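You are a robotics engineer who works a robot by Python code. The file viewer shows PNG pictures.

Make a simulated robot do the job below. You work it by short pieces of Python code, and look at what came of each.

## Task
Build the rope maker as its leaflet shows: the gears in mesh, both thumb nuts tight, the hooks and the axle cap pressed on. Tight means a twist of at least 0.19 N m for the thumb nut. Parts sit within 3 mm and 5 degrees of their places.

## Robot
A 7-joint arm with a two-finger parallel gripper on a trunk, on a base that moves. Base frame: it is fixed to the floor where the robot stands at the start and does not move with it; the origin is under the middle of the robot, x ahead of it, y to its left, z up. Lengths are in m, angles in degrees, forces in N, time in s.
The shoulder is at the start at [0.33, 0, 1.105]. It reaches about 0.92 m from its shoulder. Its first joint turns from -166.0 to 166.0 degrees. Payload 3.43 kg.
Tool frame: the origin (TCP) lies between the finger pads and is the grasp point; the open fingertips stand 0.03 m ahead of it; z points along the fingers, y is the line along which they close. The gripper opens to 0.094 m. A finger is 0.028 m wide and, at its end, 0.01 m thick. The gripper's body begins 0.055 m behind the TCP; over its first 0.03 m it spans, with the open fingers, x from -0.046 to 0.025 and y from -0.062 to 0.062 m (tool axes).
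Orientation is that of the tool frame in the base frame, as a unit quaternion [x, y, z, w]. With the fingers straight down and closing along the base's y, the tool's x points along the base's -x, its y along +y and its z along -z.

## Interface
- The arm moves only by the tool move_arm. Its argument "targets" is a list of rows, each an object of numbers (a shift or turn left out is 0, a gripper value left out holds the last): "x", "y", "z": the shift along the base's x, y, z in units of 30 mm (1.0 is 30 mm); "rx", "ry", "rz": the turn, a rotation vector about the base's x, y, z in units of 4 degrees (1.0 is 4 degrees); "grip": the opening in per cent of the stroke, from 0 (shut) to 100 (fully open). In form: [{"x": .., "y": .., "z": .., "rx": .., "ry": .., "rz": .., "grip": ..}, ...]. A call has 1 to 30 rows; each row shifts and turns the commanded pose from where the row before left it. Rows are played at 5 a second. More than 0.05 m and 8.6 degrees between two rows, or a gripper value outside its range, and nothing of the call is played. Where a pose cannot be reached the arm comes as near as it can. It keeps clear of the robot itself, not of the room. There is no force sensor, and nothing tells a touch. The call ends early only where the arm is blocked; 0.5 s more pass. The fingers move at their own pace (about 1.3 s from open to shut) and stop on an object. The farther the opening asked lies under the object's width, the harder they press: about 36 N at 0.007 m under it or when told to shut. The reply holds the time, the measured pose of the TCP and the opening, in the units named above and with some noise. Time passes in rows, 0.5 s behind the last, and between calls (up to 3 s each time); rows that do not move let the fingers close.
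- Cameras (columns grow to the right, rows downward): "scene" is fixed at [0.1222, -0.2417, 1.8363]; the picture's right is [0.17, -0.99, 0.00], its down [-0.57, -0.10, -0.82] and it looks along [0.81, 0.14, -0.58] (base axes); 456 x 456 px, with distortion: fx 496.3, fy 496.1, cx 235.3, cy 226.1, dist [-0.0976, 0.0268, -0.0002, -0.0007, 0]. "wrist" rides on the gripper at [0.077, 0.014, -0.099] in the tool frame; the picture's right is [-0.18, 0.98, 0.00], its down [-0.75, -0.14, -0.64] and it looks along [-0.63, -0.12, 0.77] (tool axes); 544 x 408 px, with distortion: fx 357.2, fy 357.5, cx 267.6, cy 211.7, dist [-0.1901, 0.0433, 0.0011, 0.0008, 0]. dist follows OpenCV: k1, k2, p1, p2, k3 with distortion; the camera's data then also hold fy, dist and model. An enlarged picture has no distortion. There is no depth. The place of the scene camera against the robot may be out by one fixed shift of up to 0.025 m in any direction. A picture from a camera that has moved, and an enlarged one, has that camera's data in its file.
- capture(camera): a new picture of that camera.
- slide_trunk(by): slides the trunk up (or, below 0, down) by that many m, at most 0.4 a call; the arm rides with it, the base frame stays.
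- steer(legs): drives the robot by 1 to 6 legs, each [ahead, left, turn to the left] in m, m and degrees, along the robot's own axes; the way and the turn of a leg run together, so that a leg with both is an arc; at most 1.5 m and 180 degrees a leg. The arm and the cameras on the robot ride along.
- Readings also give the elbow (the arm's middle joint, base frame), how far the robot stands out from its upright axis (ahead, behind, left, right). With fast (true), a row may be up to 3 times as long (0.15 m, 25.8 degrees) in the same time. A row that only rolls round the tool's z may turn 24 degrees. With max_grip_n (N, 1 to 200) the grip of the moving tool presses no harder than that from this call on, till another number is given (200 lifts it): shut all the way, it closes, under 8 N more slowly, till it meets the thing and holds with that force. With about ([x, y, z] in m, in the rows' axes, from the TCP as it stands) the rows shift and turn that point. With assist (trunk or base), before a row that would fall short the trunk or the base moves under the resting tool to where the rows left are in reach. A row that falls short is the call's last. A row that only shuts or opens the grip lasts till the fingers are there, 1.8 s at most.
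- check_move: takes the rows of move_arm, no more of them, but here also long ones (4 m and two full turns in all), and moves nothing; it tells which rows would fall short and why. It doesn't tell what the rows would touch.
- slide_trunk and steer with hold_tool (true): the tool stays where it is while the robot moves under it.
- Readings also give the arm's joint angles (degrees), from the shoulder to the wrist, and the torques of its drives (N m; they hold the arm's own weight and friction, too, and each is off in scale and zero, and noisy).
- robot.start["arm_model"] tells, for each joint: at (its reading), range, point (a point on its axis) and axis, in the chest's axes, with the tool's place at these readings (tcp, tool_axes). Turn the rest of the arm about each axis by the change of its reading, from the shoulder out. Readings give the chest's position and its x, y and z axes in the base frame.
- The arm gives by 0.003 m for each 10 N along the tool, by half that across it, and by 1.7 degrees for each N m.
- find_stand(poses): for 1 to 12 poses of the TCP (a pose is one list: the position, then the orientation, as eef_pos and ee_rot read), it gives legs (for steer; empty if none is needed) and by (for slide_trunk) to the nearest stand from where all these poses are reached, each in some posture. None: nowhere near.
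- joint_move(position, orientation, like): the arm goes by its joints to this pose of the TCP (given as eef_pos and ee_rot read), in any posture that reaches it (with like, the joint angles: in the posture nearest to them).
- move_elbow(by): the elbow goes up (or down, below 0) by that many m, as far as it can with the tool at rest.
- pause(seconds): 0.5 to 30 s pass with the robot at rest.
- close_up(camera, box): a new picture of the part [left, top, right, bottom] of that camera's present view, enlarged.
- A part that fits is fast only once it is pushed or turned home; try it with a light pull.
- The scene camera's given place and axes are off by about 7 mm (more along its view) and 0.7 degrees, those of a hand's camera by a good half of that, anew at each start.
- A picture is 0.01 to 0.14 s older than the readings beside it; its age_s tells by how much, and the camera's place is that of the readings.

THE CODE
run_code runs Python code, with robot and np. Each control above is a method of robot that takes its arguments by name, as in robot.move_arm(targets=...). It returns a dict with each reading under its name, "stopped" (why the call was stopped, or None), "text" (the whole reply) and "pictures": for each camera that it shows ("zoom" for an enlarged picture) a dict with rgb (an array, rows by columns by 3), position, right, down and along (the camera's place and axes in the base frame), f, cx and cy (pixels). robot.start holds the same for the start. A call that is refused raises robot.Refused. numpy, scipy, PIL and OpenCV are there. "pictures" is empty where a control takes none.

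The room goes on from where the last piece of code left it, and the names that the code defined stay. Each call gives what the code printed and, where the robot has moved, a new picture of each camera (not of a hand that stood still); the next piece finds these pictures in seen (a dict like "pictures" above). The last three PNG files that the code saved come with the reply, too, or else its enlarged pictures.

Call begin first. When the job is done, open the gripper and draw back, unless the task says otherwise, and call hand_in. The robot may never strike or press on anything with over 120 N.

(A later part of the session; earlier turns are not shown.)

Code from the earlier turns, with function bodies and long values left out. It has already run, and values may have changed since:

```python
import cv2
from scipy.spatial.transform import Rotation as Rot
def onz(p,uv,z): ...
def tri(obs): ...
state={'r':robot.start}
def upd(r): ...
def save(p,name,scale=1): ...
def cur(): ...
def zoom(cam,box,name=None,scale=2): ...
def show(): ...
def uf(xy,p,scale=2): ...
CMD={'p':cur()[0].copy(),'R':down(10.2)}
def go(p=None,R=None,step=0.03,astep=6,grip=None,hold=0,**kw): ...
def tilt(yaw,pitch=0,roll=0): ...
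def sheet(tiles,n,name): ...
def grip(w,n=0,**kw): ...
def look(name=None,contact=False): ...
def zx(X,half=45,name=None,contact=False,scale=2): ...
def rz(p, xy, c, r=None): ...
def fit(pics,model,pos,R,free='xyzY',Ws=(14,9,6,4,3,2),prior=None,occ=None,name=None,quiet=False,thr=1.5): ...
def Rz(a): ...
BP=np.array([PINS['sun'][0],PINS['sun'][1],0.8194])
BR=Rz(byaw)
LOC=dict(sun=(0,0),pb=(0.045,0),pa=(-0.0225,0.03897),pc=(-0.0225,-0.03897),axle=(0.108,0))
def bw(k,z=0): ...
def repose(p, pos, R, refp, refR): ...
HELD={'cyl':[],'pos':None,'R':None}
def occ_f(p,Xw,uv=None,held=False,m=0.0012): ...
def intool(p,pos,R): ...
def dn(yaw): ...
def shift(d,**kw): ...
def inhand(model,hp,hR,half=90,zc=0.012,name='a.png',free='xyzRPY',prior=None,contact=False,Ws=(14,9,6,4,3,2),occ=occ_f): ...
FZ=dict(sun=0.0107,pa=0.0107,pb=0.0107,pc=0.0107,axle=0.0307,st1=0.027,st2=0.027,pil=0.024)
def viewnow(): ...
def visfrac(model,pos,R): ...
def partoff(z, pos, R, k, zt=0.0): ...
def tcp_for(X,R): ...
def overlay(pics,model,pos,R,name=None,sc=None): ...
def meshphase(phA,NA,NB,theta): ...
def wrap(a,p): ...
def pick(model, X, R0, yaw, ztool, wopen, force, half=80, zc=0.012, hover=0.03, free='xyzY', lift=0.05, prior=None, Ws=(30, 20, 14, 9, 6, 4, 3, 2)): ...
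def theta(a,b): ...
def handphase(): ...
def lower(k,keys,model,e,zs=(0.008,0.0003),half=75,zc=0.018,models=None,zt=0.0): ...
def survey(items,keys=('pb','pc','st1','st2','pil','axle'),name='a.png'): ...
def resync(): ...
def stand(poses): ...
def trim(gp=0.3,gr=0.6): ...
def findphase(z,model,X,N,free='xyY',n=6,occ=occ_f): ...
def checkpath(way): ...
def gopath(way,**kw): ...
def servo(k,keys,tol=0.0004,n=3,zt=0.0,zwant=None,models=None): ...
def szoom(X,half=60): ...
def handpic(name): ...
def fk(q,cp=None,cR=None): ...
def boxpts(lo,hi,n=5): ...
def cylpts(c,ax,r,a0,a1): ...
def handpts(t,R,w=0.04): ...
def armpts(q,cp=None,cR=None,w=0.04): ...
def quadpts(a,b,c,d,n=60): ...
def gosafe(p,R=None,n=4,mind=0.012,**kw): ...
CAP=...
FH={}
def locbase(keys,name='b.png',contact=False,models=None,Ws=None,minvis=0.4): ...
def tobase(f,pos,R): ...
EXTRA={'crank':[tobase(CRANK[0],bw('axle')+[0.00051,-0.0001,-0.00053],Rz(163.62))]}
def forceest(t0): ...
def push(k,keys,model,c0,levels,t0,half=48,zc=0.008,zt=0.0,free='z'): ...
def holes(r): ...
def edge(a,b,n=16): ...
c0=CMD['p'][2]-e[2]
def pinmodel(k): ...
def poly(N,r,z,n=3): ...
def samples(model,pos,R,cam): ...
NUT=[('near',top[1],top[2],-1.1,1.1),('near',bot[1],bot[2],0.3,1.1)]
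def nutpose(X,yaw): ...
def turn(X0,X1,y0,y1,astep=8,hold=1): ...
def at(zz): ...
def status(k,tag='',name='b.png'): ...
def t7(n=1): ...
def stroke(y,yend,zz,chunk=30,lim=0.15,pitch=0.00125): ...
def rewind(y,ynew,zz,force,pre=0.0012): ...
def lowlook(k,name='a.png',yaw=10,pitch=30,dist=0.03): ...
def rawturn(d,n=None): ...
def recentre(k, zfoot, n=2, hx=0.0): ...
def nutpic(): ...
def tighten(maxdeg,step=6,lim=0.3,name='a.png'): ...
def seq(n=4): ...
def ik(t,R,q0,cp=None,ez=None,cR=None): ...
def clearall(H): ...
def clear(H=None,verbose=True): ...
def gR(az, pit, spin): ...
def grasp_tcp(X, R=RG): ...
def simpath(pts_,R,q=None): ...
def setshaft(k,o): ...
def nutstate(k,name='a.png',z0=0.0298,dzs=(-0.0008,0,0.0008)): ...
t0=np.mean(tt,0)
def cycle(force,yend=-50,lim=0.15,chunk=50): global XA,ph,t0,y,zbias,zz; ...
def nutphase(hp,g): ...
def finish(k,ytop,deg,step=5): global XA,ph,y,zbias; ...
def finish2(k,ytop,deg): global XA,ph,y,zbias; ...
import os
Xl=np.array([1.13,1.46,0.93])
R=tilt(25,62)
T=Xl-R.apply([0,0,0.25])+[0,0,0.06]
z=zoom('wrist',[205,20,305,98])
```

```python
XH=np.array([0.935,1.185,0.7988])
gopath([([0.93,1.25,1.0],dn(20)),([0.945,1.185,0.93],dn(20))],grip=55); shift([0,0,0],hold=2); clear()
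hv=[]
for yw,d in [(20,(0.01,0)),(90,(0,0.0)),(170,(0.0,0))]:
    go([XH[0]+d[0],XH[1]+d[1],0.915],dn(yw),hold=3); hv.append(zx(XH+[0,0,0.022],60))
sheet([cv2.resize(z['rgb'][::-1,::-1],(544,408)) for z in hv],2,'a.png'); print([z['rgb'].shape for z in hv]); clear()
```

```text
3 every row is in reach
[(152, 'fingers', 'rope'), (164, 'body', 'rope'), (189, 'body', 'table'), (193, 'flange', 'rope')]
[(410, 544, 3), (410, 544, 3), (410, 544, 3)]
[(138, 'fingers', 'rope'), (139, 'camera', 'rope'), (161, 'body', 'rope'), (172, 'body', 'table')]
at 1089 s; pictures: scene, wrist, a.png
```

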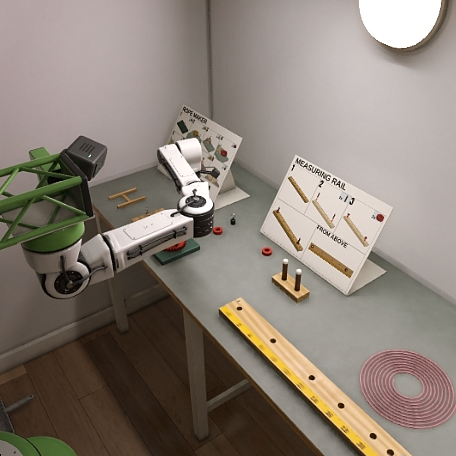

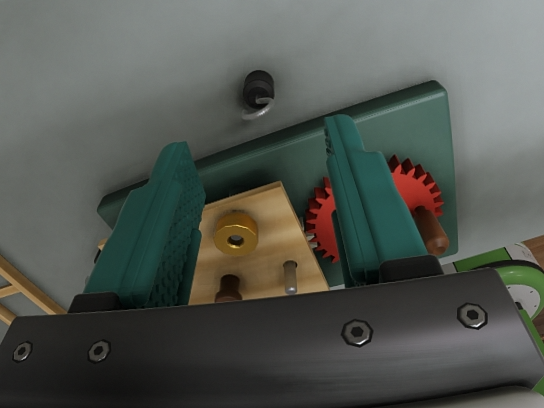

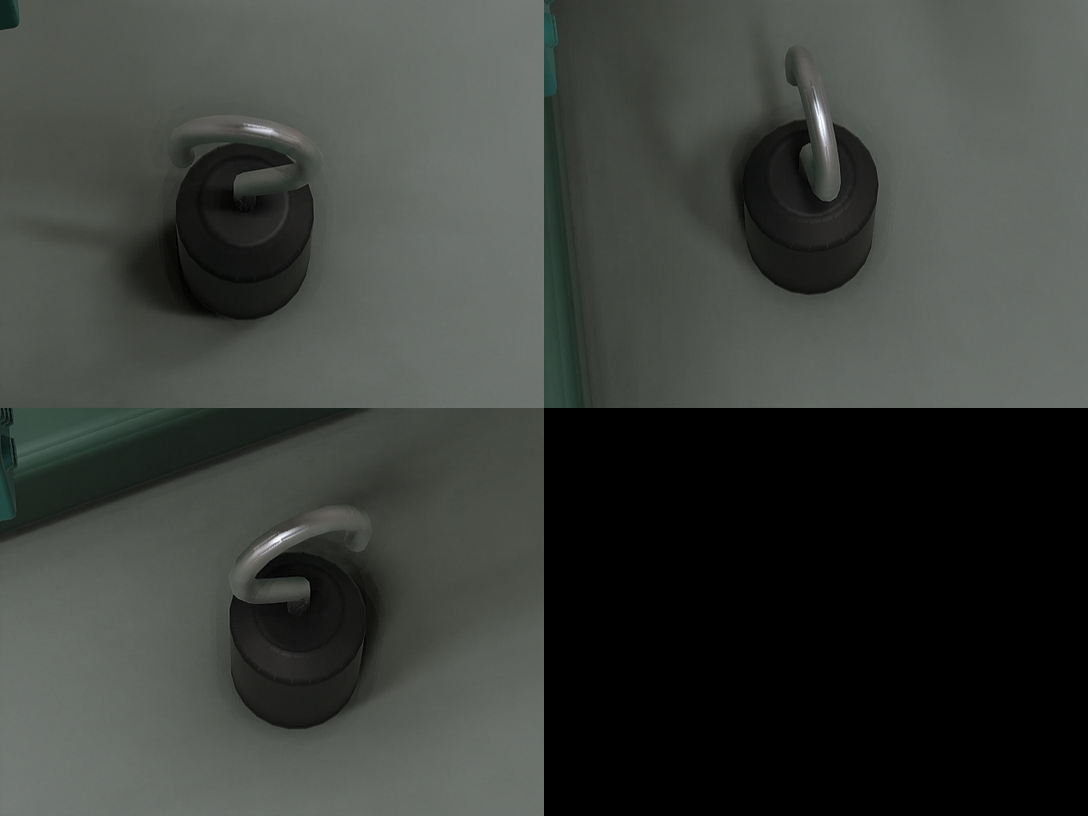

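```python
U=lambda i,xy:(hv[i],uf((xy[0],xy[1]*410/408),hv[i],1))
Xt,r_=tri([U(0,(244,202)),U(1,(267,177)),U(2,(297,204))]); print('top centre',Xt,np.round(r_,4),Xt[2]-0.7988)
Xe,r_=tri([U(0,(182,160)),U(1,(249,76)),U(2,(357,135))]); print('tip',(Xe-[Xt[0],Xt[1],0.7988])*1000,np.round(r_,4))
Xs,r_=tri([U(0,(243,184)),U(1,(265,153)),U(2,(300,180))]); print('stem top',(Xs-[Xt[0],Xt[1],0.7988])*1000,np.round(r_,4))
for i,pts in enumerate([[(176,212),(314,212)],[(199,186),(335,186)],[(229,210),(367,210)]]):
    print([rz(hv[i],(2*x,2*y_),Xt) for x,y_ in pts])
print(rz(hv[0],(490,562),Xt,0.009)-0.7988,rz(hv[0],(490,638),Xt,0.009)-0.7988,rz(hv[1],(534,502),Xt,0.009)-0.7988,rz(hv[1],(530,588),Xt,0.009)-0.7988)
print(CAP)
```

```text
top centre [0.9353 1.1881 0.8165] [0.0008 0.0006 0.0002] 0.017666020586661335
tip [-0.7449  7.8903 31.198 ] [0.0006 0.0006 0.0002]
stem top [-0.204   0.2246 24.8347] [0.0007 0.0006 0.0001]
[(np.float64(9.32), np.float64(0.8189)), (np.float64(8.58), np.float64(0.8184))]
[(np.float64(9.36), np.float64(0.8145)), (np.float64(8.65), np.float64(0.8157))]
[(np.float64(9.08), np.float64(0.8158)), (np.float64(8.77), np.float64(0.819))]
0.01750000000000007 0.0007000000000000339 0.014800000000000035 -0.0016999999999999238
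[('circ', 0.00895, 0.012, -110, 110, {'n': 36}), ('circ', 0.00895, 0.0003, -75, 75, {'n': 20}), ('cyl', 0.00895, 0.001, 0.012, {'n': 8}), ('circ', 0.0054, 0.0155, -180, 180, {'n': 24})]
at 1089 s; pictures: none, as the robot has not moved
```

```python
def body(h): return [('circ',0.00895,h,-110,110,{'n':30}),('circ',0.00895,0.0003,-75,75,{'n':20}),('cyl',0.00895,0.001,h,{'n':8})]
pos3=[]
for z in hv:
    out=[]
    for h in np.arange(0.014,0.0185,0.0005):
        p_,R_=fit(z,body(h),[Xt[0],Xt[1],0.7988],Rz(0),free='xy',Ws=(20,14,9,6,4,3,2),quiet=True,thr=1.0); out.append((round(fit.q,2),round(h*1000,1),p_))
    print([(a,b) for a,b,_ in out]); pos3.append(max(out,key=lambda t:t[0])[2])
print(pos3)
_samples_old=globals().get('_samples_old',samples)
def samples(model,pos,R,cam):
    co=R.inv().apply(cam-pos); out=[]
    for f in model:
        if f[0]=='wire':  # ring in the x-z plane: Rr, zc, r, a0, a1
            Rr,zc,r,a0,a1=f[1:6]; a=np.radians(np.linspace(a0,a1,f[6])); C=np.c_[Rr*np.cos(a),0*a,zc+Rr*np.sin(a)]; T=np.c_[-np.sin(a),0*a,np.cos(a)]
            V=co-C; V/=np.linalg.norm(V,axis=1)[:,None]; N=np.cross(T,V); s=np.linalg.norm(N,axis=1); m=s>0.35; N=N/s[:,None]
            out.append(('pts',np.r_[(C+r*N)[m],(C-r*N)[m]],np.r_[T[m],T[m]]))
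        else: out.append(f)
    return _samples_old(out,pos,R,cam)
hv2=[repose(z,p_,Rz(0),np.mean(pos3,0),Rz(0)) for z,p_ in zip(hv,pos3)]; XH=np.mean(pos3,0)
res=[]
for Rr in (0.0075,0.008,0.0085):
    for zc in np.arange(0.033,0.0385,0.0005):
        for r in (0.0014,0.0016):
            p_,R_=fit(hv2,[('wire',Rr,zc,r,-30,170,16)],XH,Rz(-82),free='Y',Ws=(6,4,3,2),quiet=True); res.append((round(fit.q,2),Rr,round(zc,4),r,round(R_.as_euler('ZYX',degrees=True)[0],1)))
res.sort(reverse=True); print(res[:6])
_,Rr,zc,r,yh=res[0]
overlay(hv2,body(0.016)+[('wire',Rr,zc,r,-30,170,16)],XH,Rz(yh),'a.png',sc=1.0);
```

```text
[(np.float64(0.65), np.float64(14.0)), (np.float64(0.65), np.float64(14.5)), (np.float64(0.65), np.float64(15.0)), (np.float64(0.73), np.float64(15.5)), (np.float64(0.91), np.float64(16.0)), (np.float64(0.95), np.float64(16.5)), (np.float64(0.98), np.float64(17.0)), (np.float64(0.89), np.float64(17.5)), (np.float64(0.77), np.float64(18.0))]
[(np.float64(0.82), np.float64(14.0)), (np.float64(0.91), np.float64(14.5)), (np.float64(0.91), np.float64(15.0)), (np.float64(0.79), np.float64(15.5)), (np.float64(0.98), np.float64(16.0)), (np.float64(0.98), np.float64(16.5)), (np.float64(0.95), np.float64(17.0)), (np.float64(0.79), np.float64(17.5)), (np.float64(0.79), np.float64(18.0))]
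[(np.float64(0.76), np.float64(14.0)), (np.float64(0.89), np.float64(14.5)), (np.float64(0.88), np.float64(15.0)), (np.float64(0.77), np.float64(15.5)), (np.float64(0.97), np.float64(16.0)), (np.float64(0.97), np.float64(16.5)), (np.float64(0.95), np.float64(17.0)), (np.float64(0.71), np.float64(17.5)), (np.float64(0.73), np.float64(18.0))]
[array([0.9349, 1.1886, 0.7988]), array([0.9347, 1.1875, 0.7988]), array([0.9353, 1.188 , 0.7988])]
[(np.float64(0.56), 0.0075, np.float64(0.0355), 0.0014, np.float64(-86.1)), (np.float64(0.55), 0.0075, np.float64(0.036), 0.0014, np.float64(-87.2)), (np.float64(0.54), 0.008, np.float64(0.0355), 0.0014, np.float64(-87.1)), (np.float64(0.54), 0.008, np.float64(0.035), 0.0014, np.float64(-87.0)), (np.float64(0.49), 0.008, np.float64(0.036), 0.0014, np.float64(-85.6)), (np.float64(0.48), 0.0075, np.float64(0.035), 0.0014, np.float64(-82.6))]
at 1089 s; pictures: a.png
```

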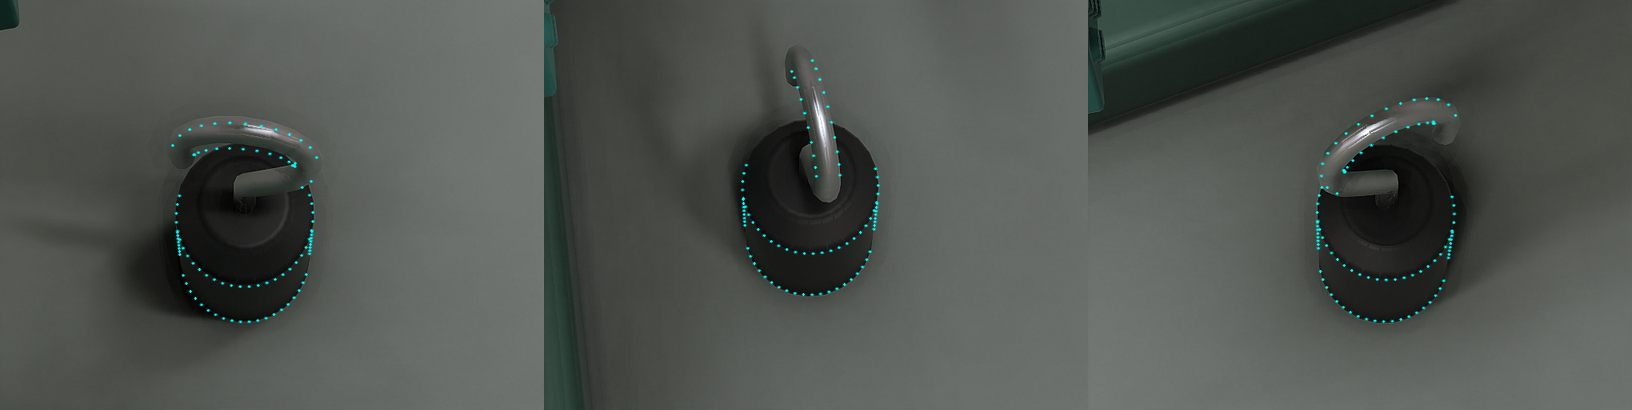

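```python
res=[]
for Rr in (0.0078,0.008,0.0083):
    for zc in np.arange(0.035,0.0385,0.0005):
        for r in (0.0013,0.0015):
            p_,R_=fit(hv2,[('wire',Rr,zc,r,-20,170,16)],XH,Rz(-83),free='Y',Ws=(5,4,3,2),quiet=True,thr=1.0); res.append((round(float(fit.q),2),Rr,round(float(zc),4),r,round(float(R_.as_euler('ZYX',degrees=True)[0]),1)))
res.sort(reverse=True); print(res[:6])
for f in NUT: print(f[0],[ (a.shape,a[:,2].min(),a[:,2].max(),np.hypot(a[:,0],a[:,1]).max().round(4)) if isinstance(a,np.ndarray) else a for a in f[1:]])
go([XH[0],XH[1],0.89],dn(91),grip=27,step=0.012,hold=3)
z=zx(XH+[0,0,0.022],70); 
HOOK=body(0.0165)+[('wire',0.008,0.036,0.0015,-20,170,14)]
X_,R_=fit(z,HOOK,XH,Rz(-83),free='xyY',Ws=(14,9,6,4,3,2),name='a.png',occ=occ_f,thr=1.0); p=look('b.png')
```

```text
[(0.66, 0.0078, 0.0355, 0.0015, -87.0), (0.62, 0.008, 0.0355, 0.0015, -87.0), (0.62, 0.008, 0.035, 0.0015, -87.1), (0.57, 0.0083, 0.035, 0.0015, -87.0), (0.53, 0.0078, 0.036, 0.0015, -86.6), (0.52, 0.008, 0.035, 0.0013, -85.2)]
near [((48, 3), np.float64(0.0152), np.float64(0.0152), np.float64(0.0127)), ((48, 3), np.float64(0.0), np.float64(0.0), np.float64(1.0)), -1.1, 1.1]
near [((48, 3), np.float64(0.0044), np.float64(0.0044), np.float64(0.0126)), ((48, 3), np.float64(0.0), np.float64(0.0), np.float64(1.0)), 0.3, 1.1]
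fit [ 936.57 1188.17  798.8 ] ypr [-87.06   0.     0.  ] inl 81/84 rms 0.36
at 1092 s; pictures: scene, wrist, a.png, b.png
```

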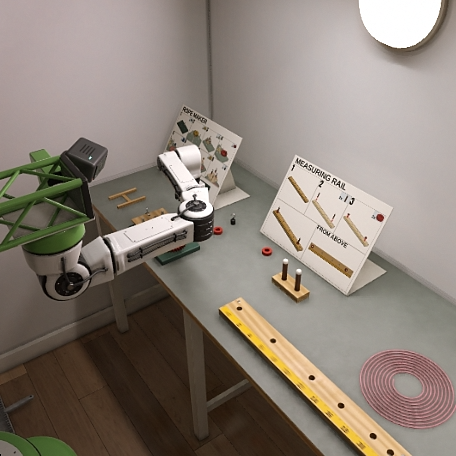

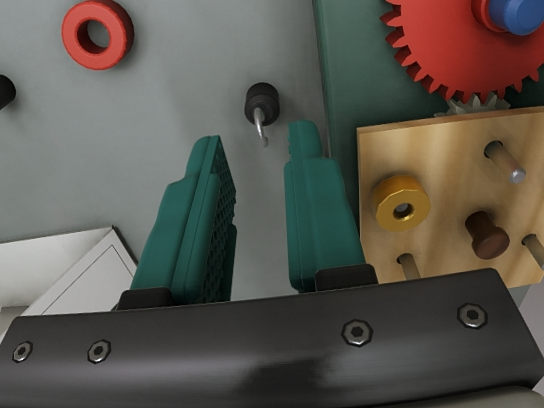

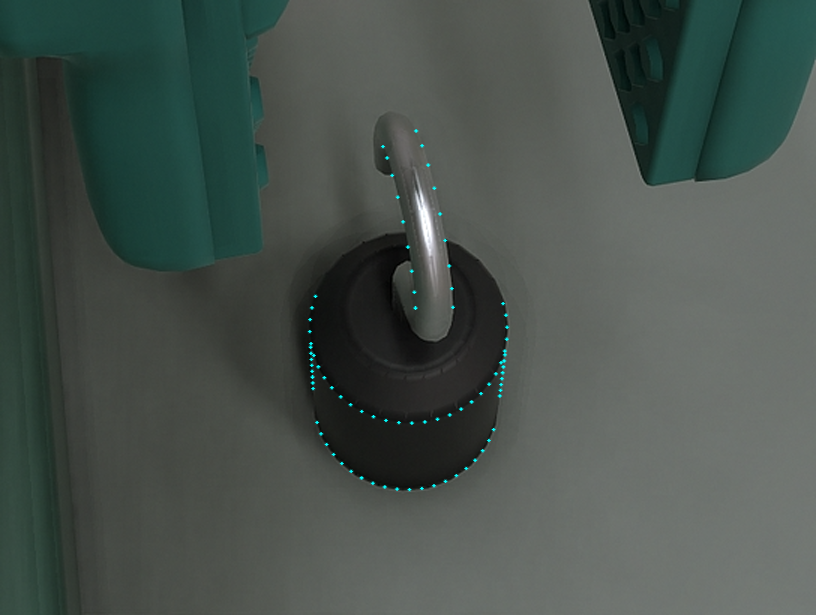

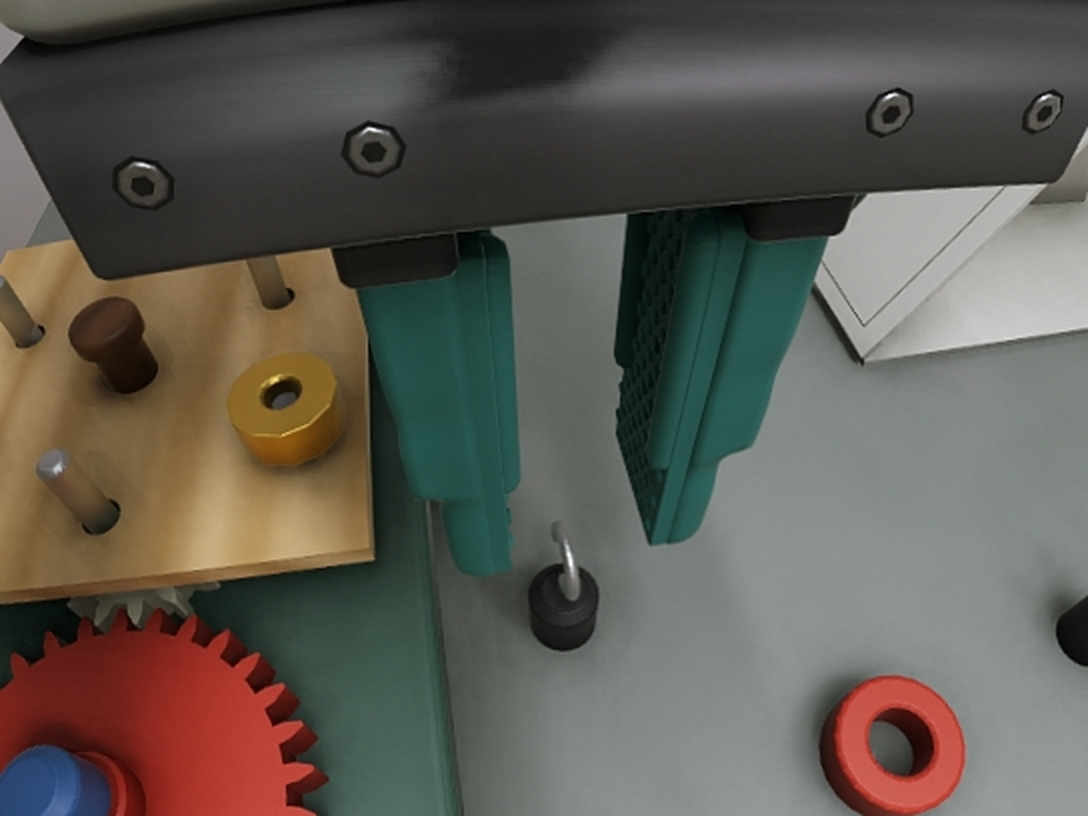

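```python
HOOK=body(0.0165)+[('wire',0.0079,0.0355,0.0015,-20,170,14)]
for xy in [(446,650),(459,780)]: print('edge',onz(p,uf(xy,p),0.818)-X_)
print('plate edge',onz(p,uf((371,450),p),0.8492)-X_)
def hookfit(X,R,name=None,half=75,free='xyzY',Ws=(14,9,6,4,3,2),prior=dict(z=0.001)):
    z=zx(np.array(X)+[0,0,0.02],half); X,R=fit(z,HOOK,X,R,free=free,Ws=Ws,name=name,occ=occ_f,thr=1.0,prior=prior); return z,X,R
def descend(X,R,levels=(0.062,0.045,0.0335,0.0335)):
    for i,h in enumerate(levels):
        z,X,R=hookfit([X[0],X[1],0.7988],R); d=X-z['tp']; print('part - tcp',(d*1000).round(2))
        if fit.q<0.4 or np.hypot(*d[:2])>0.005: print('check'); return None
        if i==len(levels)-1 and np.hypot(*d[:2])<0.0005 and abs(d[2]+h)<0.001: break
        shift([d[0]*0.8,d[1]*0.8,d[2]+h],step=0.006,hold=1)
    z,X,R=hookfit([X[0],X[1],0.7988],R,name='a.png'); print('part - tcp',((X-z['tp'])*1000).round(2)); return z,X,R
res=descend(X_,R_,levels=(0.07,0.055))
```

```text
edge [-0.0303 -0.0111  0.0192]
edge [-0.0304 -0.0417  0.0192]
plate edge [-0.0412  0.0279  0.0504]
fit [ 936.51 1187.8   799.84] ypr [-87.11   0.     0.  ] inl 82/84 rms 0.39
part - tcp [ -0.31  -0.37 -93.24]
fit [ 935.27 1187.62  800.07] ypr [-86.92   0.     0.  ] inl 80/88 rms 0.40
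part - tcp [  0.78  -0.18 -69.78]
fit [ 935.79 1188.52  799.28] ypr [-86.74   0.     0.  ] inl 81/86 rms 0.38
part - tcp [ -0.15   0.07 -55.5 ]
at 1095 s; pictures: scene, wrist, a.png
```

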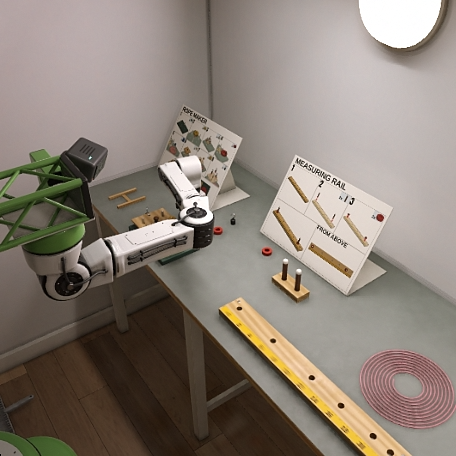

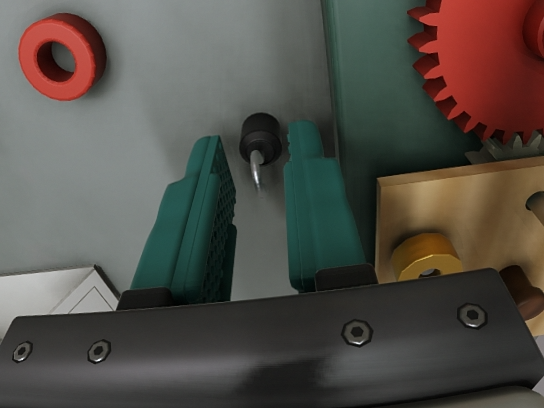

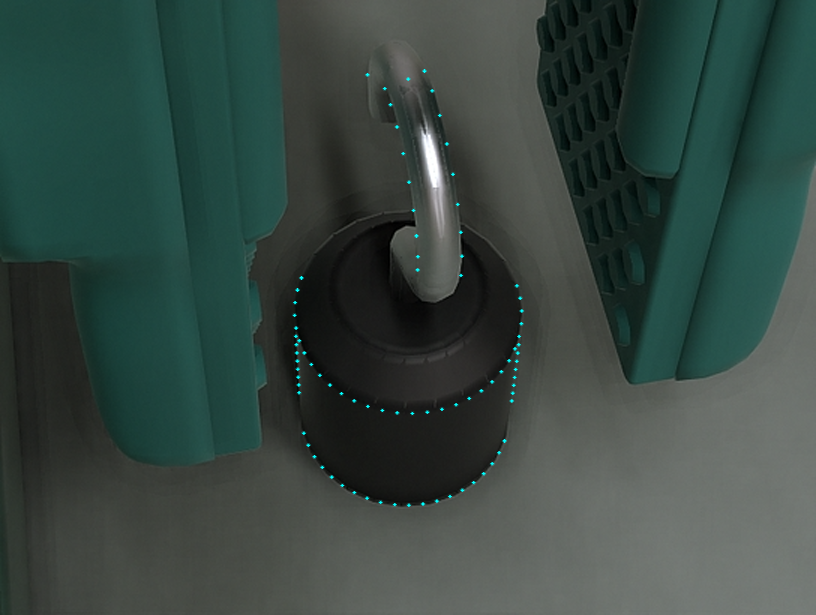

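```python
z,X_,R_=res
res=descend(X_,R_,levels=(0.044,0.034,0.034))
if res is not None:
    z,X_,R_=res; hp,hR=intool(z,X_,R_); print(hp*1000)
    grip(0,3,max_grip_n=30); print('opening',state['r']['opening'])
    shift([0.001,0,0.03],step=0.008); shift([0.003,0,0.06],step=0.012,hold=2)
    hp,hR=inhand(HOOK,hp*[1,0,1],hR,half=80,zc=0.02,free='xyzRPY',name='b.png',prior=dict(z=0.0005,R=0.02,P=0.02))
```

```text
fit [ 935.78 1188.53  799.27] ypr [-86.86   0.     0.  ] inl 77/86 rms 0.40
part - tcp [ -0.17   0.07 -55.51]
fit [ 935.47 1187.85  798.16] ypr [-87.02   0.     0.  ] inl 81/86 rms 0.46
part - tcp [  0.45   0.2  -43.2 ]
fit [ 935.53 1187.65  798.88] ypr [-87.05   0.     0.  ] inl 76/86 rms 0.47
part - tcp [ -0.09  -0.21 -33.55]
fit [ 935.52 1187.67  798.85] ypr [-86.97   0.     0.  ] inl 79/86 rms 0.48
part - tcp [ -0.1   -0.18 -33.58]
[ 0.3543  0.0165 33.5787]
opening 0.0171
fit [ 942.21 1190.72  886.3 ] ypr [-86.41  -3.93  -0.75] inl 44/90 rms 0.49
in hand [-1.48 -0.27 38.35] [-177.69   -4.28   -0.62] open 0.0171
at 1101 s; pictures: scene, wrist, a.png, b.png
```

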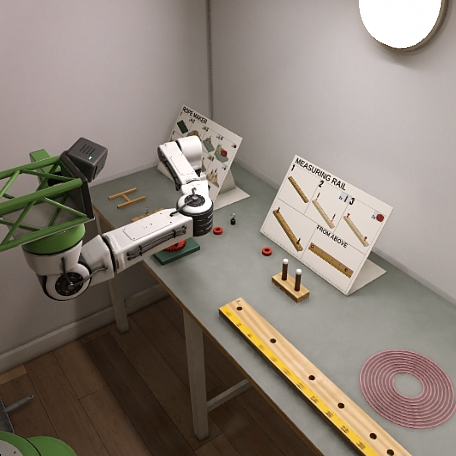

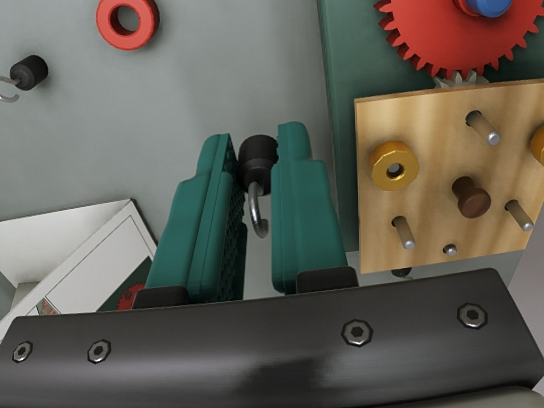

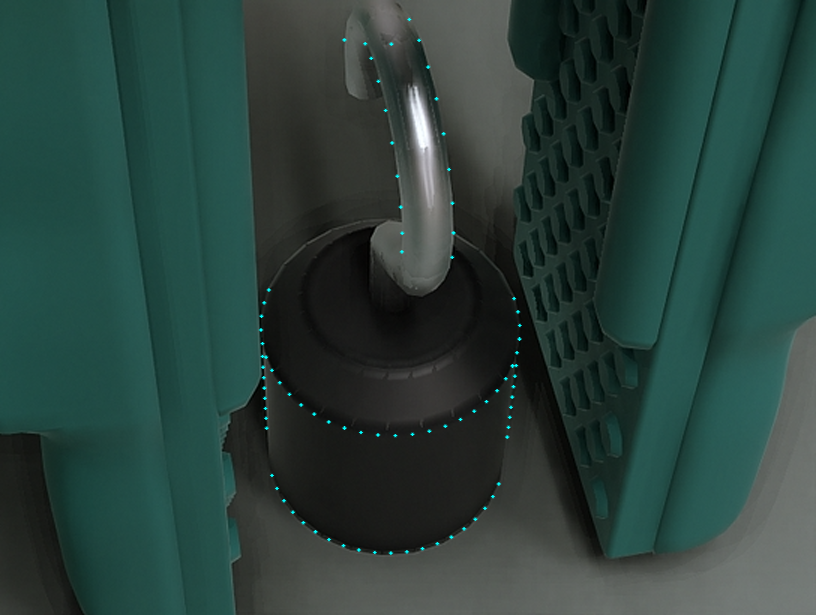

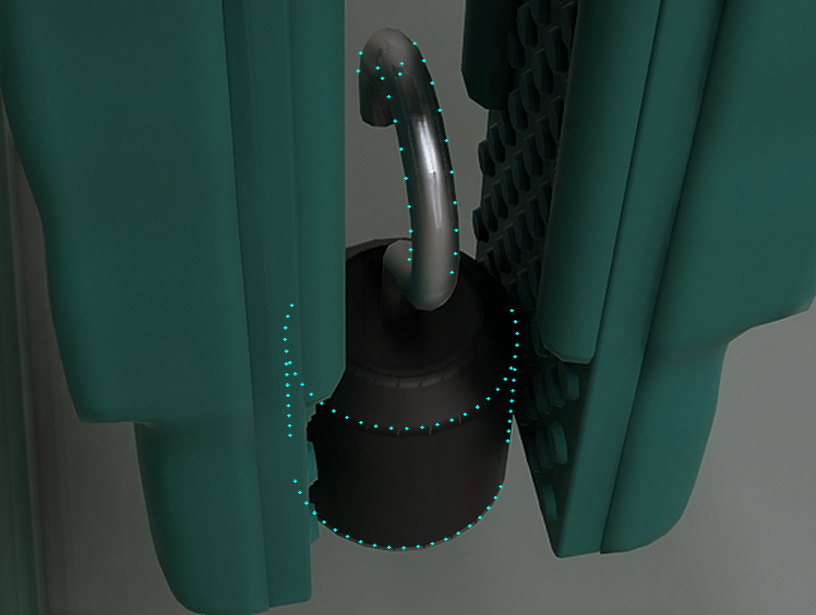

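```python
hp0,hR0=intool(z,X_,R_); hp0=hp0*[1,0,1]
pt,Rt=cur(); zi=zx(pt+Rt.apply(hp0-[0,0,0.02]),75)
ims=[]
for free in ['Y','xyY','zY','xyRPY']:
    p_,R2=fit(zi,HOOK,zi['tp']+zi['tR'].apply(hp0),zi['tR']*hR0,free=free,occ=occ_f,Ws=(6,4,3,2),thr=1.0); a,b=intool(zi,p_,R2); print(free,(a*1000).round(2),(Rot.from_quat([0,1,0,0])*b).as_euler('ZYX',degrees=True).round(2))
    g=dict(zi); g['rgb']=(255*(zi['rgb']/255.)**0.55).astype(np.uint8); ims+=overlay(g,HOOK,p_,R2,sc=1.0)
sheet(ims,2,'a.png')
```

```text
fit [ 941.99 1188.85  891.06] ypr [-88.95   0.05   0.01] inl 20/86 rms 0.71
Y [ 0.35  0.   33.58] [179.77  -0.3    0.16]
fit [ 941.71 1188.63  891.06] ypr [-87.     0.05   0.01] inl 45/86 rms 0.44
xyY [ 0.56  0.28 33.58] [-178.28   -0.3     0.15]
fit [ 941.99 1188.85  890.72] ypr [-88.83   0.05   0.01] inl 31/86 rms 0.54
zY [ 0.36 -0.   33.92] [179.9   -0.3    0.16]
fit [ 941.68 1188.61  891.06] ypr [-86.99  -0.03  -0.04] inl 44/86 rms 0.41
xyRPY [ 0.58  0.31 33.58] [-178.26   -0.38    0.1 ]
at 1101 s; pictures: a.png
```

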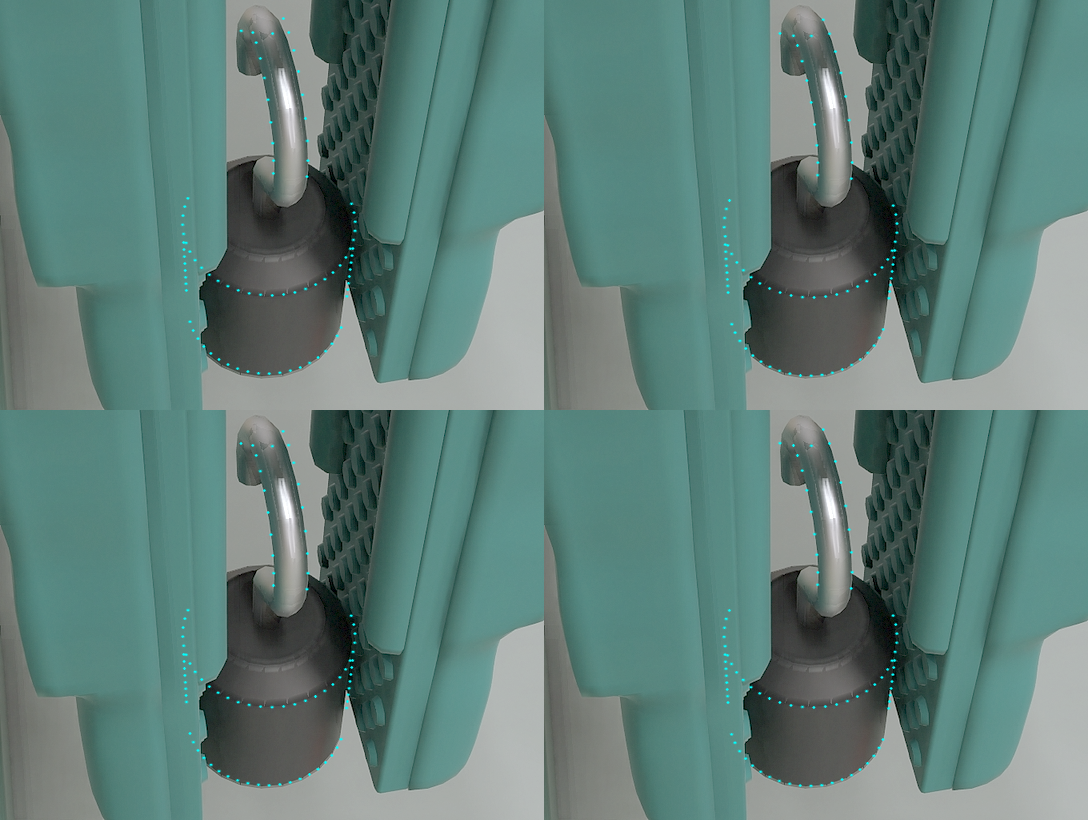

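```python
p_,R2=fit(zi,HOOK,zi['tp']+zi['tR'].apply(hp0),zi['tR']*hR0,free='xyY',occ=occ_f,Ws=(6,4,3,2),thr=1.0); hp,hR=intool(zi,p_,R2)
HELD.update(pos=hp,R=hR,cyl=[(0.009,0,0.02),(0.004,0.02,0.045)],box=[((-0.0095,-0.002,0.026),(0.0095,0.002,0.045))])
def nutmark(name,k,phase,zf):
    Rn=BR.inv()*Rz(phase); c=np.array([LOC[k][0],LOC[k][1],zf])
    EXTRA[name]=[('pts',Rn.apply(NUT[0][1])+c,Rn.apply(NUT[0][2]))]; LOC[name]=np.array(LOC[k]); FZ[name]=0.042; FH[name]=60
nutmark('n1','st1',3.5,0.0294); nutmark('n2','st2',27.3,0.0293)
KEYS=['sa','sb','sc','pil','n1','n2','crank']
y=104.3
go(nutpose([0.942,1.189,BP[2]+0.085],y),dn(y),step=0.012)
go(nutpose(bw('sa',0.085),y),dn(y),step=0.02,hold=2)
L=locbase(KEYS,minvis=0.5,name='a.png'); e,ypr=partoff(*L,'sa')
shift([-e[0],-e[1],0.072-e[2]],step=0.008,hold=2)
L=locbase(KEYS,minvis=0.5,name='b.png'); e,ypr=partoff(*L,'sa'); clear()
```

```text
fit [ 941.71 1188.63  891.06] ypr [-87.     0.05   0.01] inl 45/86 rms 0.44
off by [ 1.7 -0.4  3.6] 0.69
base ['sa', 'sc', 'n2'] [ 0.4  -0.01 -0.15] [-0.27 -0.02 -0.37] q 0.82
part - place [ 1.18  1.25 88.57] ypr [-73.62  -0.06   0.31]
base ['sa', 'sc', 'n1', 'n2'] [-1.6  -0.36  0.28] [-0.2   0.06 -0.72] q 0.68
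part - place [-0.27  0.46 71.8 ] ypr [-73.7   -0.15   0.64]
[(178, 'body', 'table'), (192, 'fingers', 'rope'), (199, 'body', 'rope'), (203, 'camera', 'table')]
at 1105 s; pictures: scene, wrist, a.png, b.png
```

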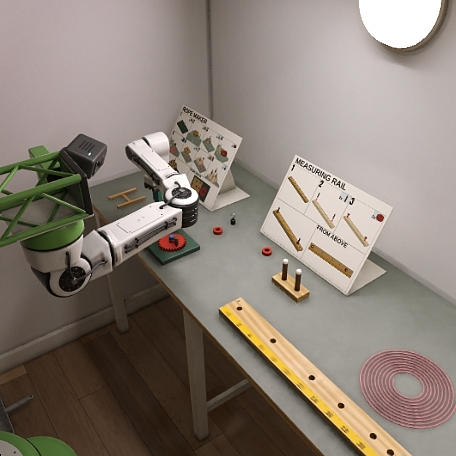

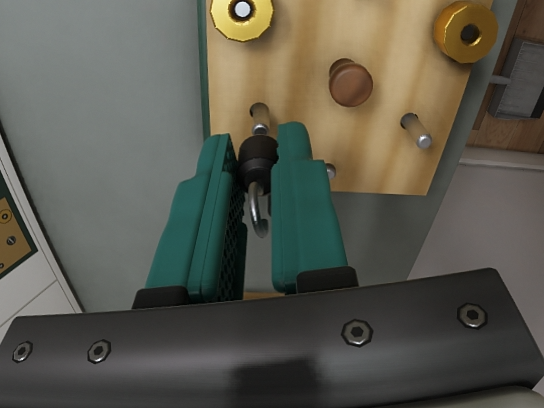

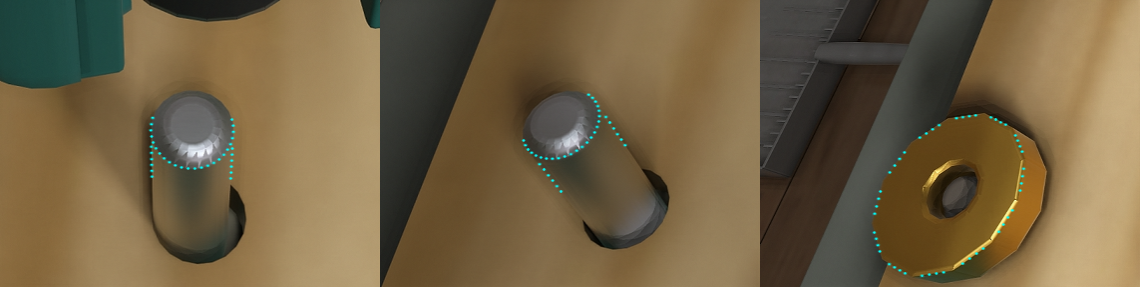

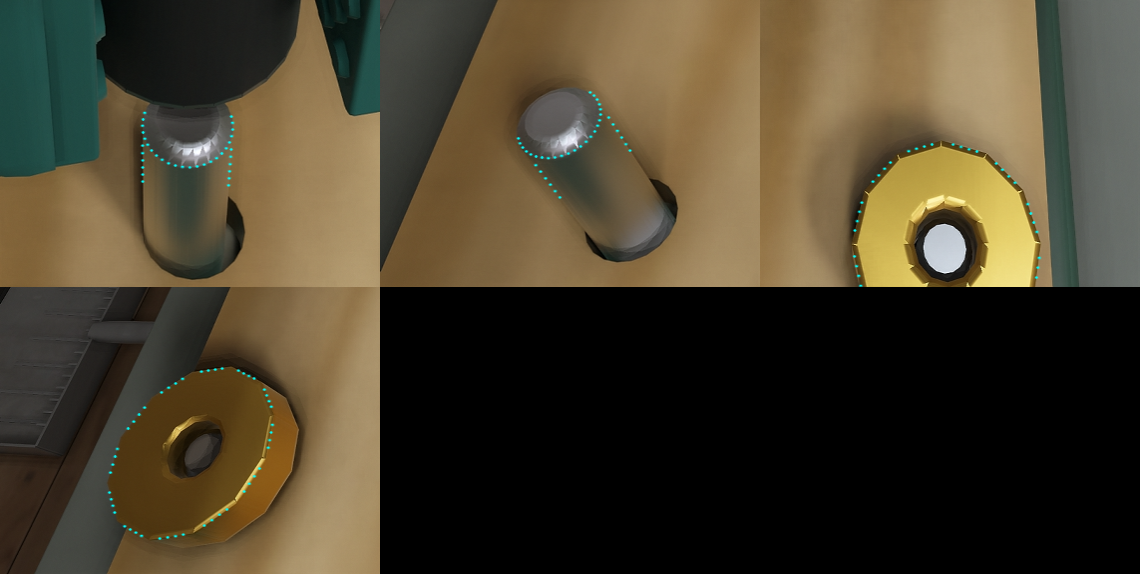

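```python
def servo2(k,zwant,n=4,tol=0.00035,name='b.png'):
    b=[]
    for i in range(n):
        L=locbase(KEYS,minvis=0.4,name=name); e,ypr=partoff(*L,k,0.052); e=e+[0,0,0.052]; b.append(e-CMD['p'])
        if np.hypot(*e[:2])>0.005: print('too far?'); return None
        m=np.mean(b,0)+CMD['p']
        if np.hypot(*e[:2])<tol and np.hypot(*m[:2])<tol: return m
        dz=np.clip(zwant+(0.001 if i%2 else -0.0005)-m[2],-0.003,0.003)
        shift([-m[0],-m[1],dz],hold=1)
    return np.mean(b,0)+CMD['p']
e,_=partoff(*L,'sa',0.052)
shift([-e[0],-e[1],0.059-0.052-e[2]],step=0.005,hold=2)
m=servo2('sa',0.058); print(m*1000)
```

```text
part - place [-0.33 -0.19 19.81] ypr [-73.7   -0.15   0.64]
base ['sc', 'n1', 'n2'] [0.54 0.63 0.34] [-0.19  0.01  0.04] q 0.73
part - place [ 0.02 -0.35  6.71] ypr [-73.73  -0.11  -0.05]
base ['sc', 'n1', 'n2'] [ 0.48  0.73 -0.67] [-0.2   0.05  0.05] q 0.75
part - place [ 0.43 -0.11  5.67] ypr [-73.71  -0.11  -0.13]
base ['sc', 'n1', 'n2'] [-0.86 -0.17 -1.72] [-0.26  0.05  0.08] q 0.73
part - place [-0.07 -0.06  6.34] ypr [-73.7   -0.11  -0.19]
[-0.0224 -0.019  58.7788]
at 1108 s; pictures: scene, wrist, b.png
```

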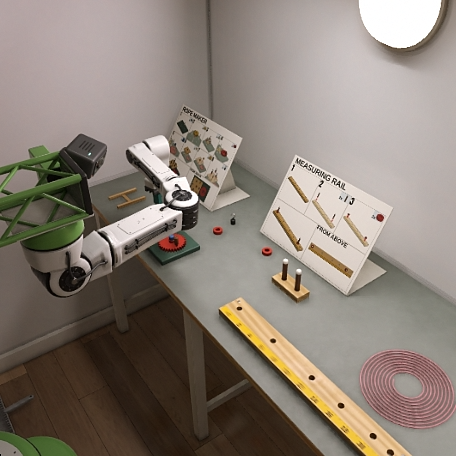

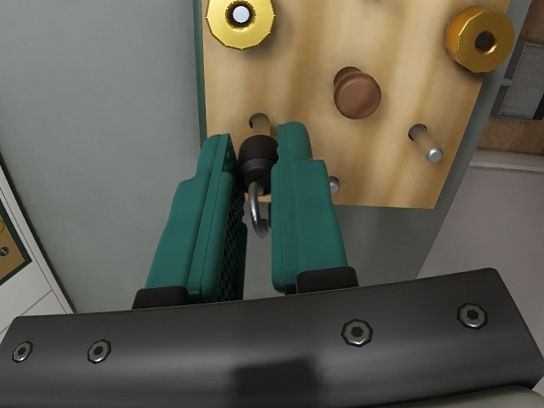

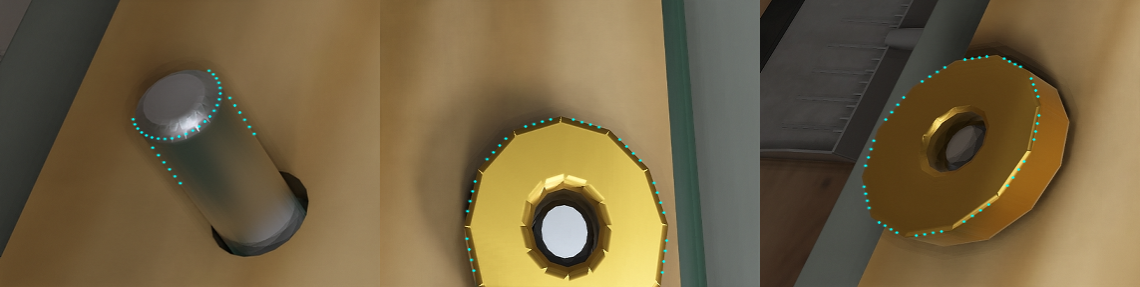

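```python
def tare(n=4):
    tt=[state['r']['joint torques']]
    for i in range(n-1): upd(robot.pause(seconds=0.5)); tt.append(state['r']['joint torques'])
    return np.mean(tt,0)
def hookin(name=None,free='z'):
    pt,Rt=cur(); zi=zx(pt+Rt.apply(HELD['pos']-[0,0,0.02]),75,contact=True)
    p_,R2=fit(zi,HOOK,zi['tp']+zi['tR'].apply(HELD['pos']),zi['tR']*HELD['R'],free=free,occ=occ_f,Ws=(9,6,4,3,2),thr=1.0,quiet=True,name=name)
    return intool(zi,p_,R2)+(fit.q,)
def push2(k,levels,maxlag=0.003):
    for zz in levels:
        shift([0,0,zz+c0-CMD['p'][2]],step=0.0015,hold=1)
        F=forceest(t0); a,b,q=hookin('a.png')
        if q>0.3: HELD['pos']=a
        L=locbase(KEYS,minvis=0.4,contact=True); e,ypr=partoff(*L,k,0.052); e[2]+=0.052
        print('>>> aim %.1f is %.1f slip %.1f (q %.2f) F'%(zz*1000,e[2]*1000,(hp[2]-a[2])*1000,q),F.round(1),'open',state['r']['opening'])
        if e[2]-zz>maxlag: break
    return e
c0=CMD['p'][2]-m[2]; shift([0,0,0.056+c0-CMD['p'][2]],step=0.0015,hold=1); t0=tare()
e=push2('sa',[0.053,0.050,0.047,0.044,0.041])
```

```text
base ['sc', 'n1', 'n2'] [1.27 1.07 0.6 ] [-0.01  0.13  0.04] q 0.42
part - place [-0.47  0.23  0.94] ypr [-74.02  -0.2   -0.08]
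>>> aim 53.0 is 52.9 slip -0.0 (q 0.53) F [ 0.  -0.1  0.1] open 0.0171
off by [1.7 0.  4.5] 0.69
base ['sc', 'n1', 'n2'] [-0.11 -0.17  0.19] [-0.22 -0.13  0.01] q 0.63
part - place [-0.14 -0.05 -0.39] ypr [-73.8    0.05  -0.08]
>>> aim 50.0 is 51.6 slip -0.1 (q 0.51) F [-0.1  1.  -2.3] open 0.0171
base ['sc', 'n1', 'n2'] [-0.94 -0.    1.62] [-0.17 -0.03 -0.01] q 0.77
part - place [-0.02 -0.15 -5.33] ypr [-73.73   0.     0.02]
>>> aim 47.0 is 46.7 slip -0.1 (q 0.49) F [-0.  -0.   1.2] open 0.0171
base ['sc', 'n1', 'n2'] [-0.23 -0.22  0.23] [-0.11 -0.02 -0.02] q 0.76
part - place [-0.09 -0.63 -8.11] ypr [-73.71  -0.12  -0.01]
>>> aim 44.0 is 43.9 slip -0.1 (q 0.49) F [-0.3 -0.6  0.1] open 0.0171
base ['sc', 'n1', 'n2'] [-0.23 -1.08  0.93] [-0.06  0.01 -0.59] q 0.75
part - place [  0.09  -0.26 -10.86] ypr [-73.78  -0.03   0.46]
>>> aim 41.0 is 41.1 slip 0.0 (q 0.48) F [ 1.   1.1 -1.1] open 0.0171
at 1115 s; pictures: scene, wrist, a.png, b.png
```

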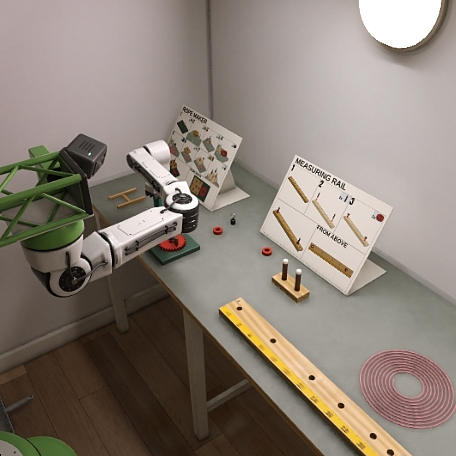

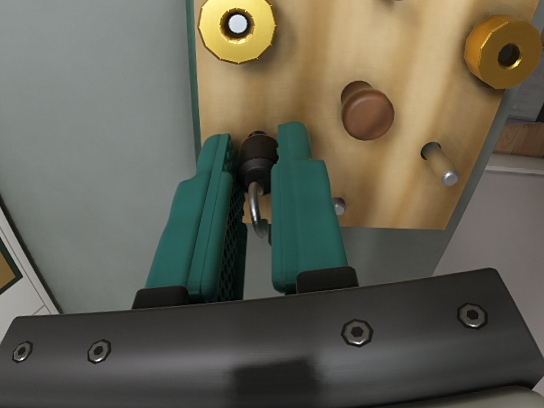

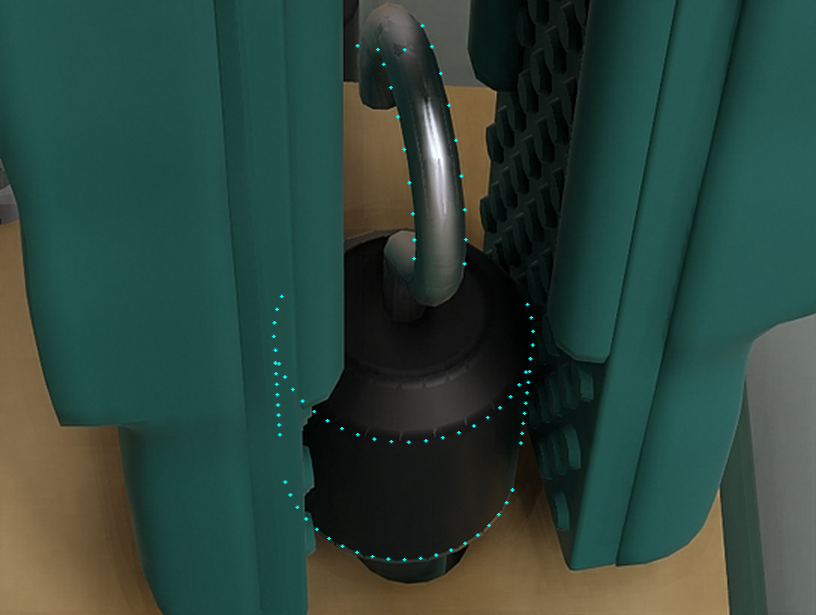

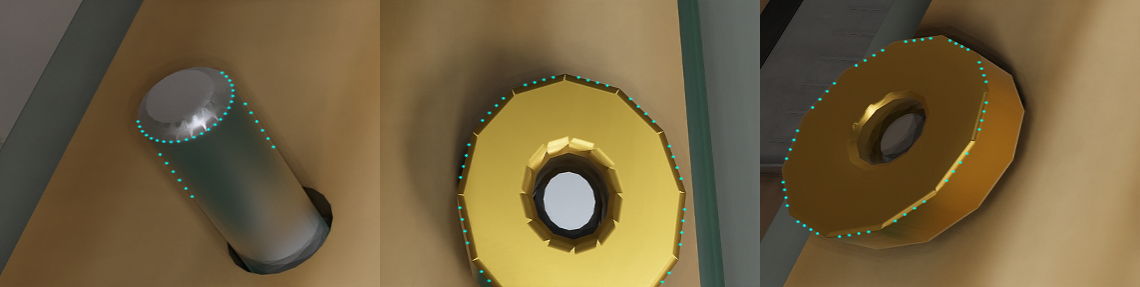

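```python
grip(0,1,max_grip_n=200)
e=push2('sa',[0.0395,0.038,0.0365,0.035,0.0335,0.032],maxlag=0.0058)
```

```text
off by [ 2.2 -0.3  4.1] 0.69
base ['sc', 'n1', 'n2'] [0.65 1.11 0.17] [-0.22 -0.01  0.03] q 0.75
part - place [  0.34  -0.15 -12.39] ypr [-73.72  -0.05  -0.04]
>>> aim 39.5 is 39.6 slip -0.0 (q 0.47) F [ 0.7  0.6 -1.5] open 0.0171
off by [ 1.4 -0.5  4.1] 0.45
base ['sc', 'n1', 'n2'] [-1.28  0.1  -0.2 ] [-0.15 -0.03 -0.03] q 0.76
part - place [  0.08  -0.55 -11.81] ypr [-73.74  -0.07   0.2 ]
>>> aim 38.0 is 40.2 slip -0.0 (q 0.48) F [ 0.8  1.9 -6.2] open 0.0171
off by [ 1.4 -0.5  5.6] 0.45
base ['sc', 'n1', 'n2'] [-1.33  0.08 -0.25] [-0.15 -0.04  0.01] q 0.76
part - place [  0.06  -0.51 -11.82] ypr [-73.76  -0.11   0.2 ]
>>> aim 36.5 is 40.2 slip -0.0 (q 0.44) F [-0.7  1.9 -6.6] open 0.0171
off by [ 1.5 -0.5  7.1] 0.6
base ['sc', 'n1', 'n2'] [-1.31  0.08 -0.29] [-0.15 -0.04 -0.03] q 0.75
part - place [  0.11  -0.51 -11.82] ypr [-73.74  -0.05   0.2 ]
>>> aim 35.0 is 40.2 slip -0.0 (q 0.47) F [  0.9   2.  -10.5] open 0.0171
off by [ 1.4 -0.5  8.6] 0.45
base ['sc', 'n1', 'n2'] [-1.3   0.14 -0.29] [-0.16 -0.03 -0.01] q 0.78
part - place [  0.1   -0.49 -11.81] ypr [-73.76  -0.09   0.26]
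>>> aim 33.5 is 40.2 slip 0.0 (q 0.48) F [  0.3   2.4 -11.9] open 0.0171
at 1119 s; pictures: scene, wrist, a.png, b.png
```

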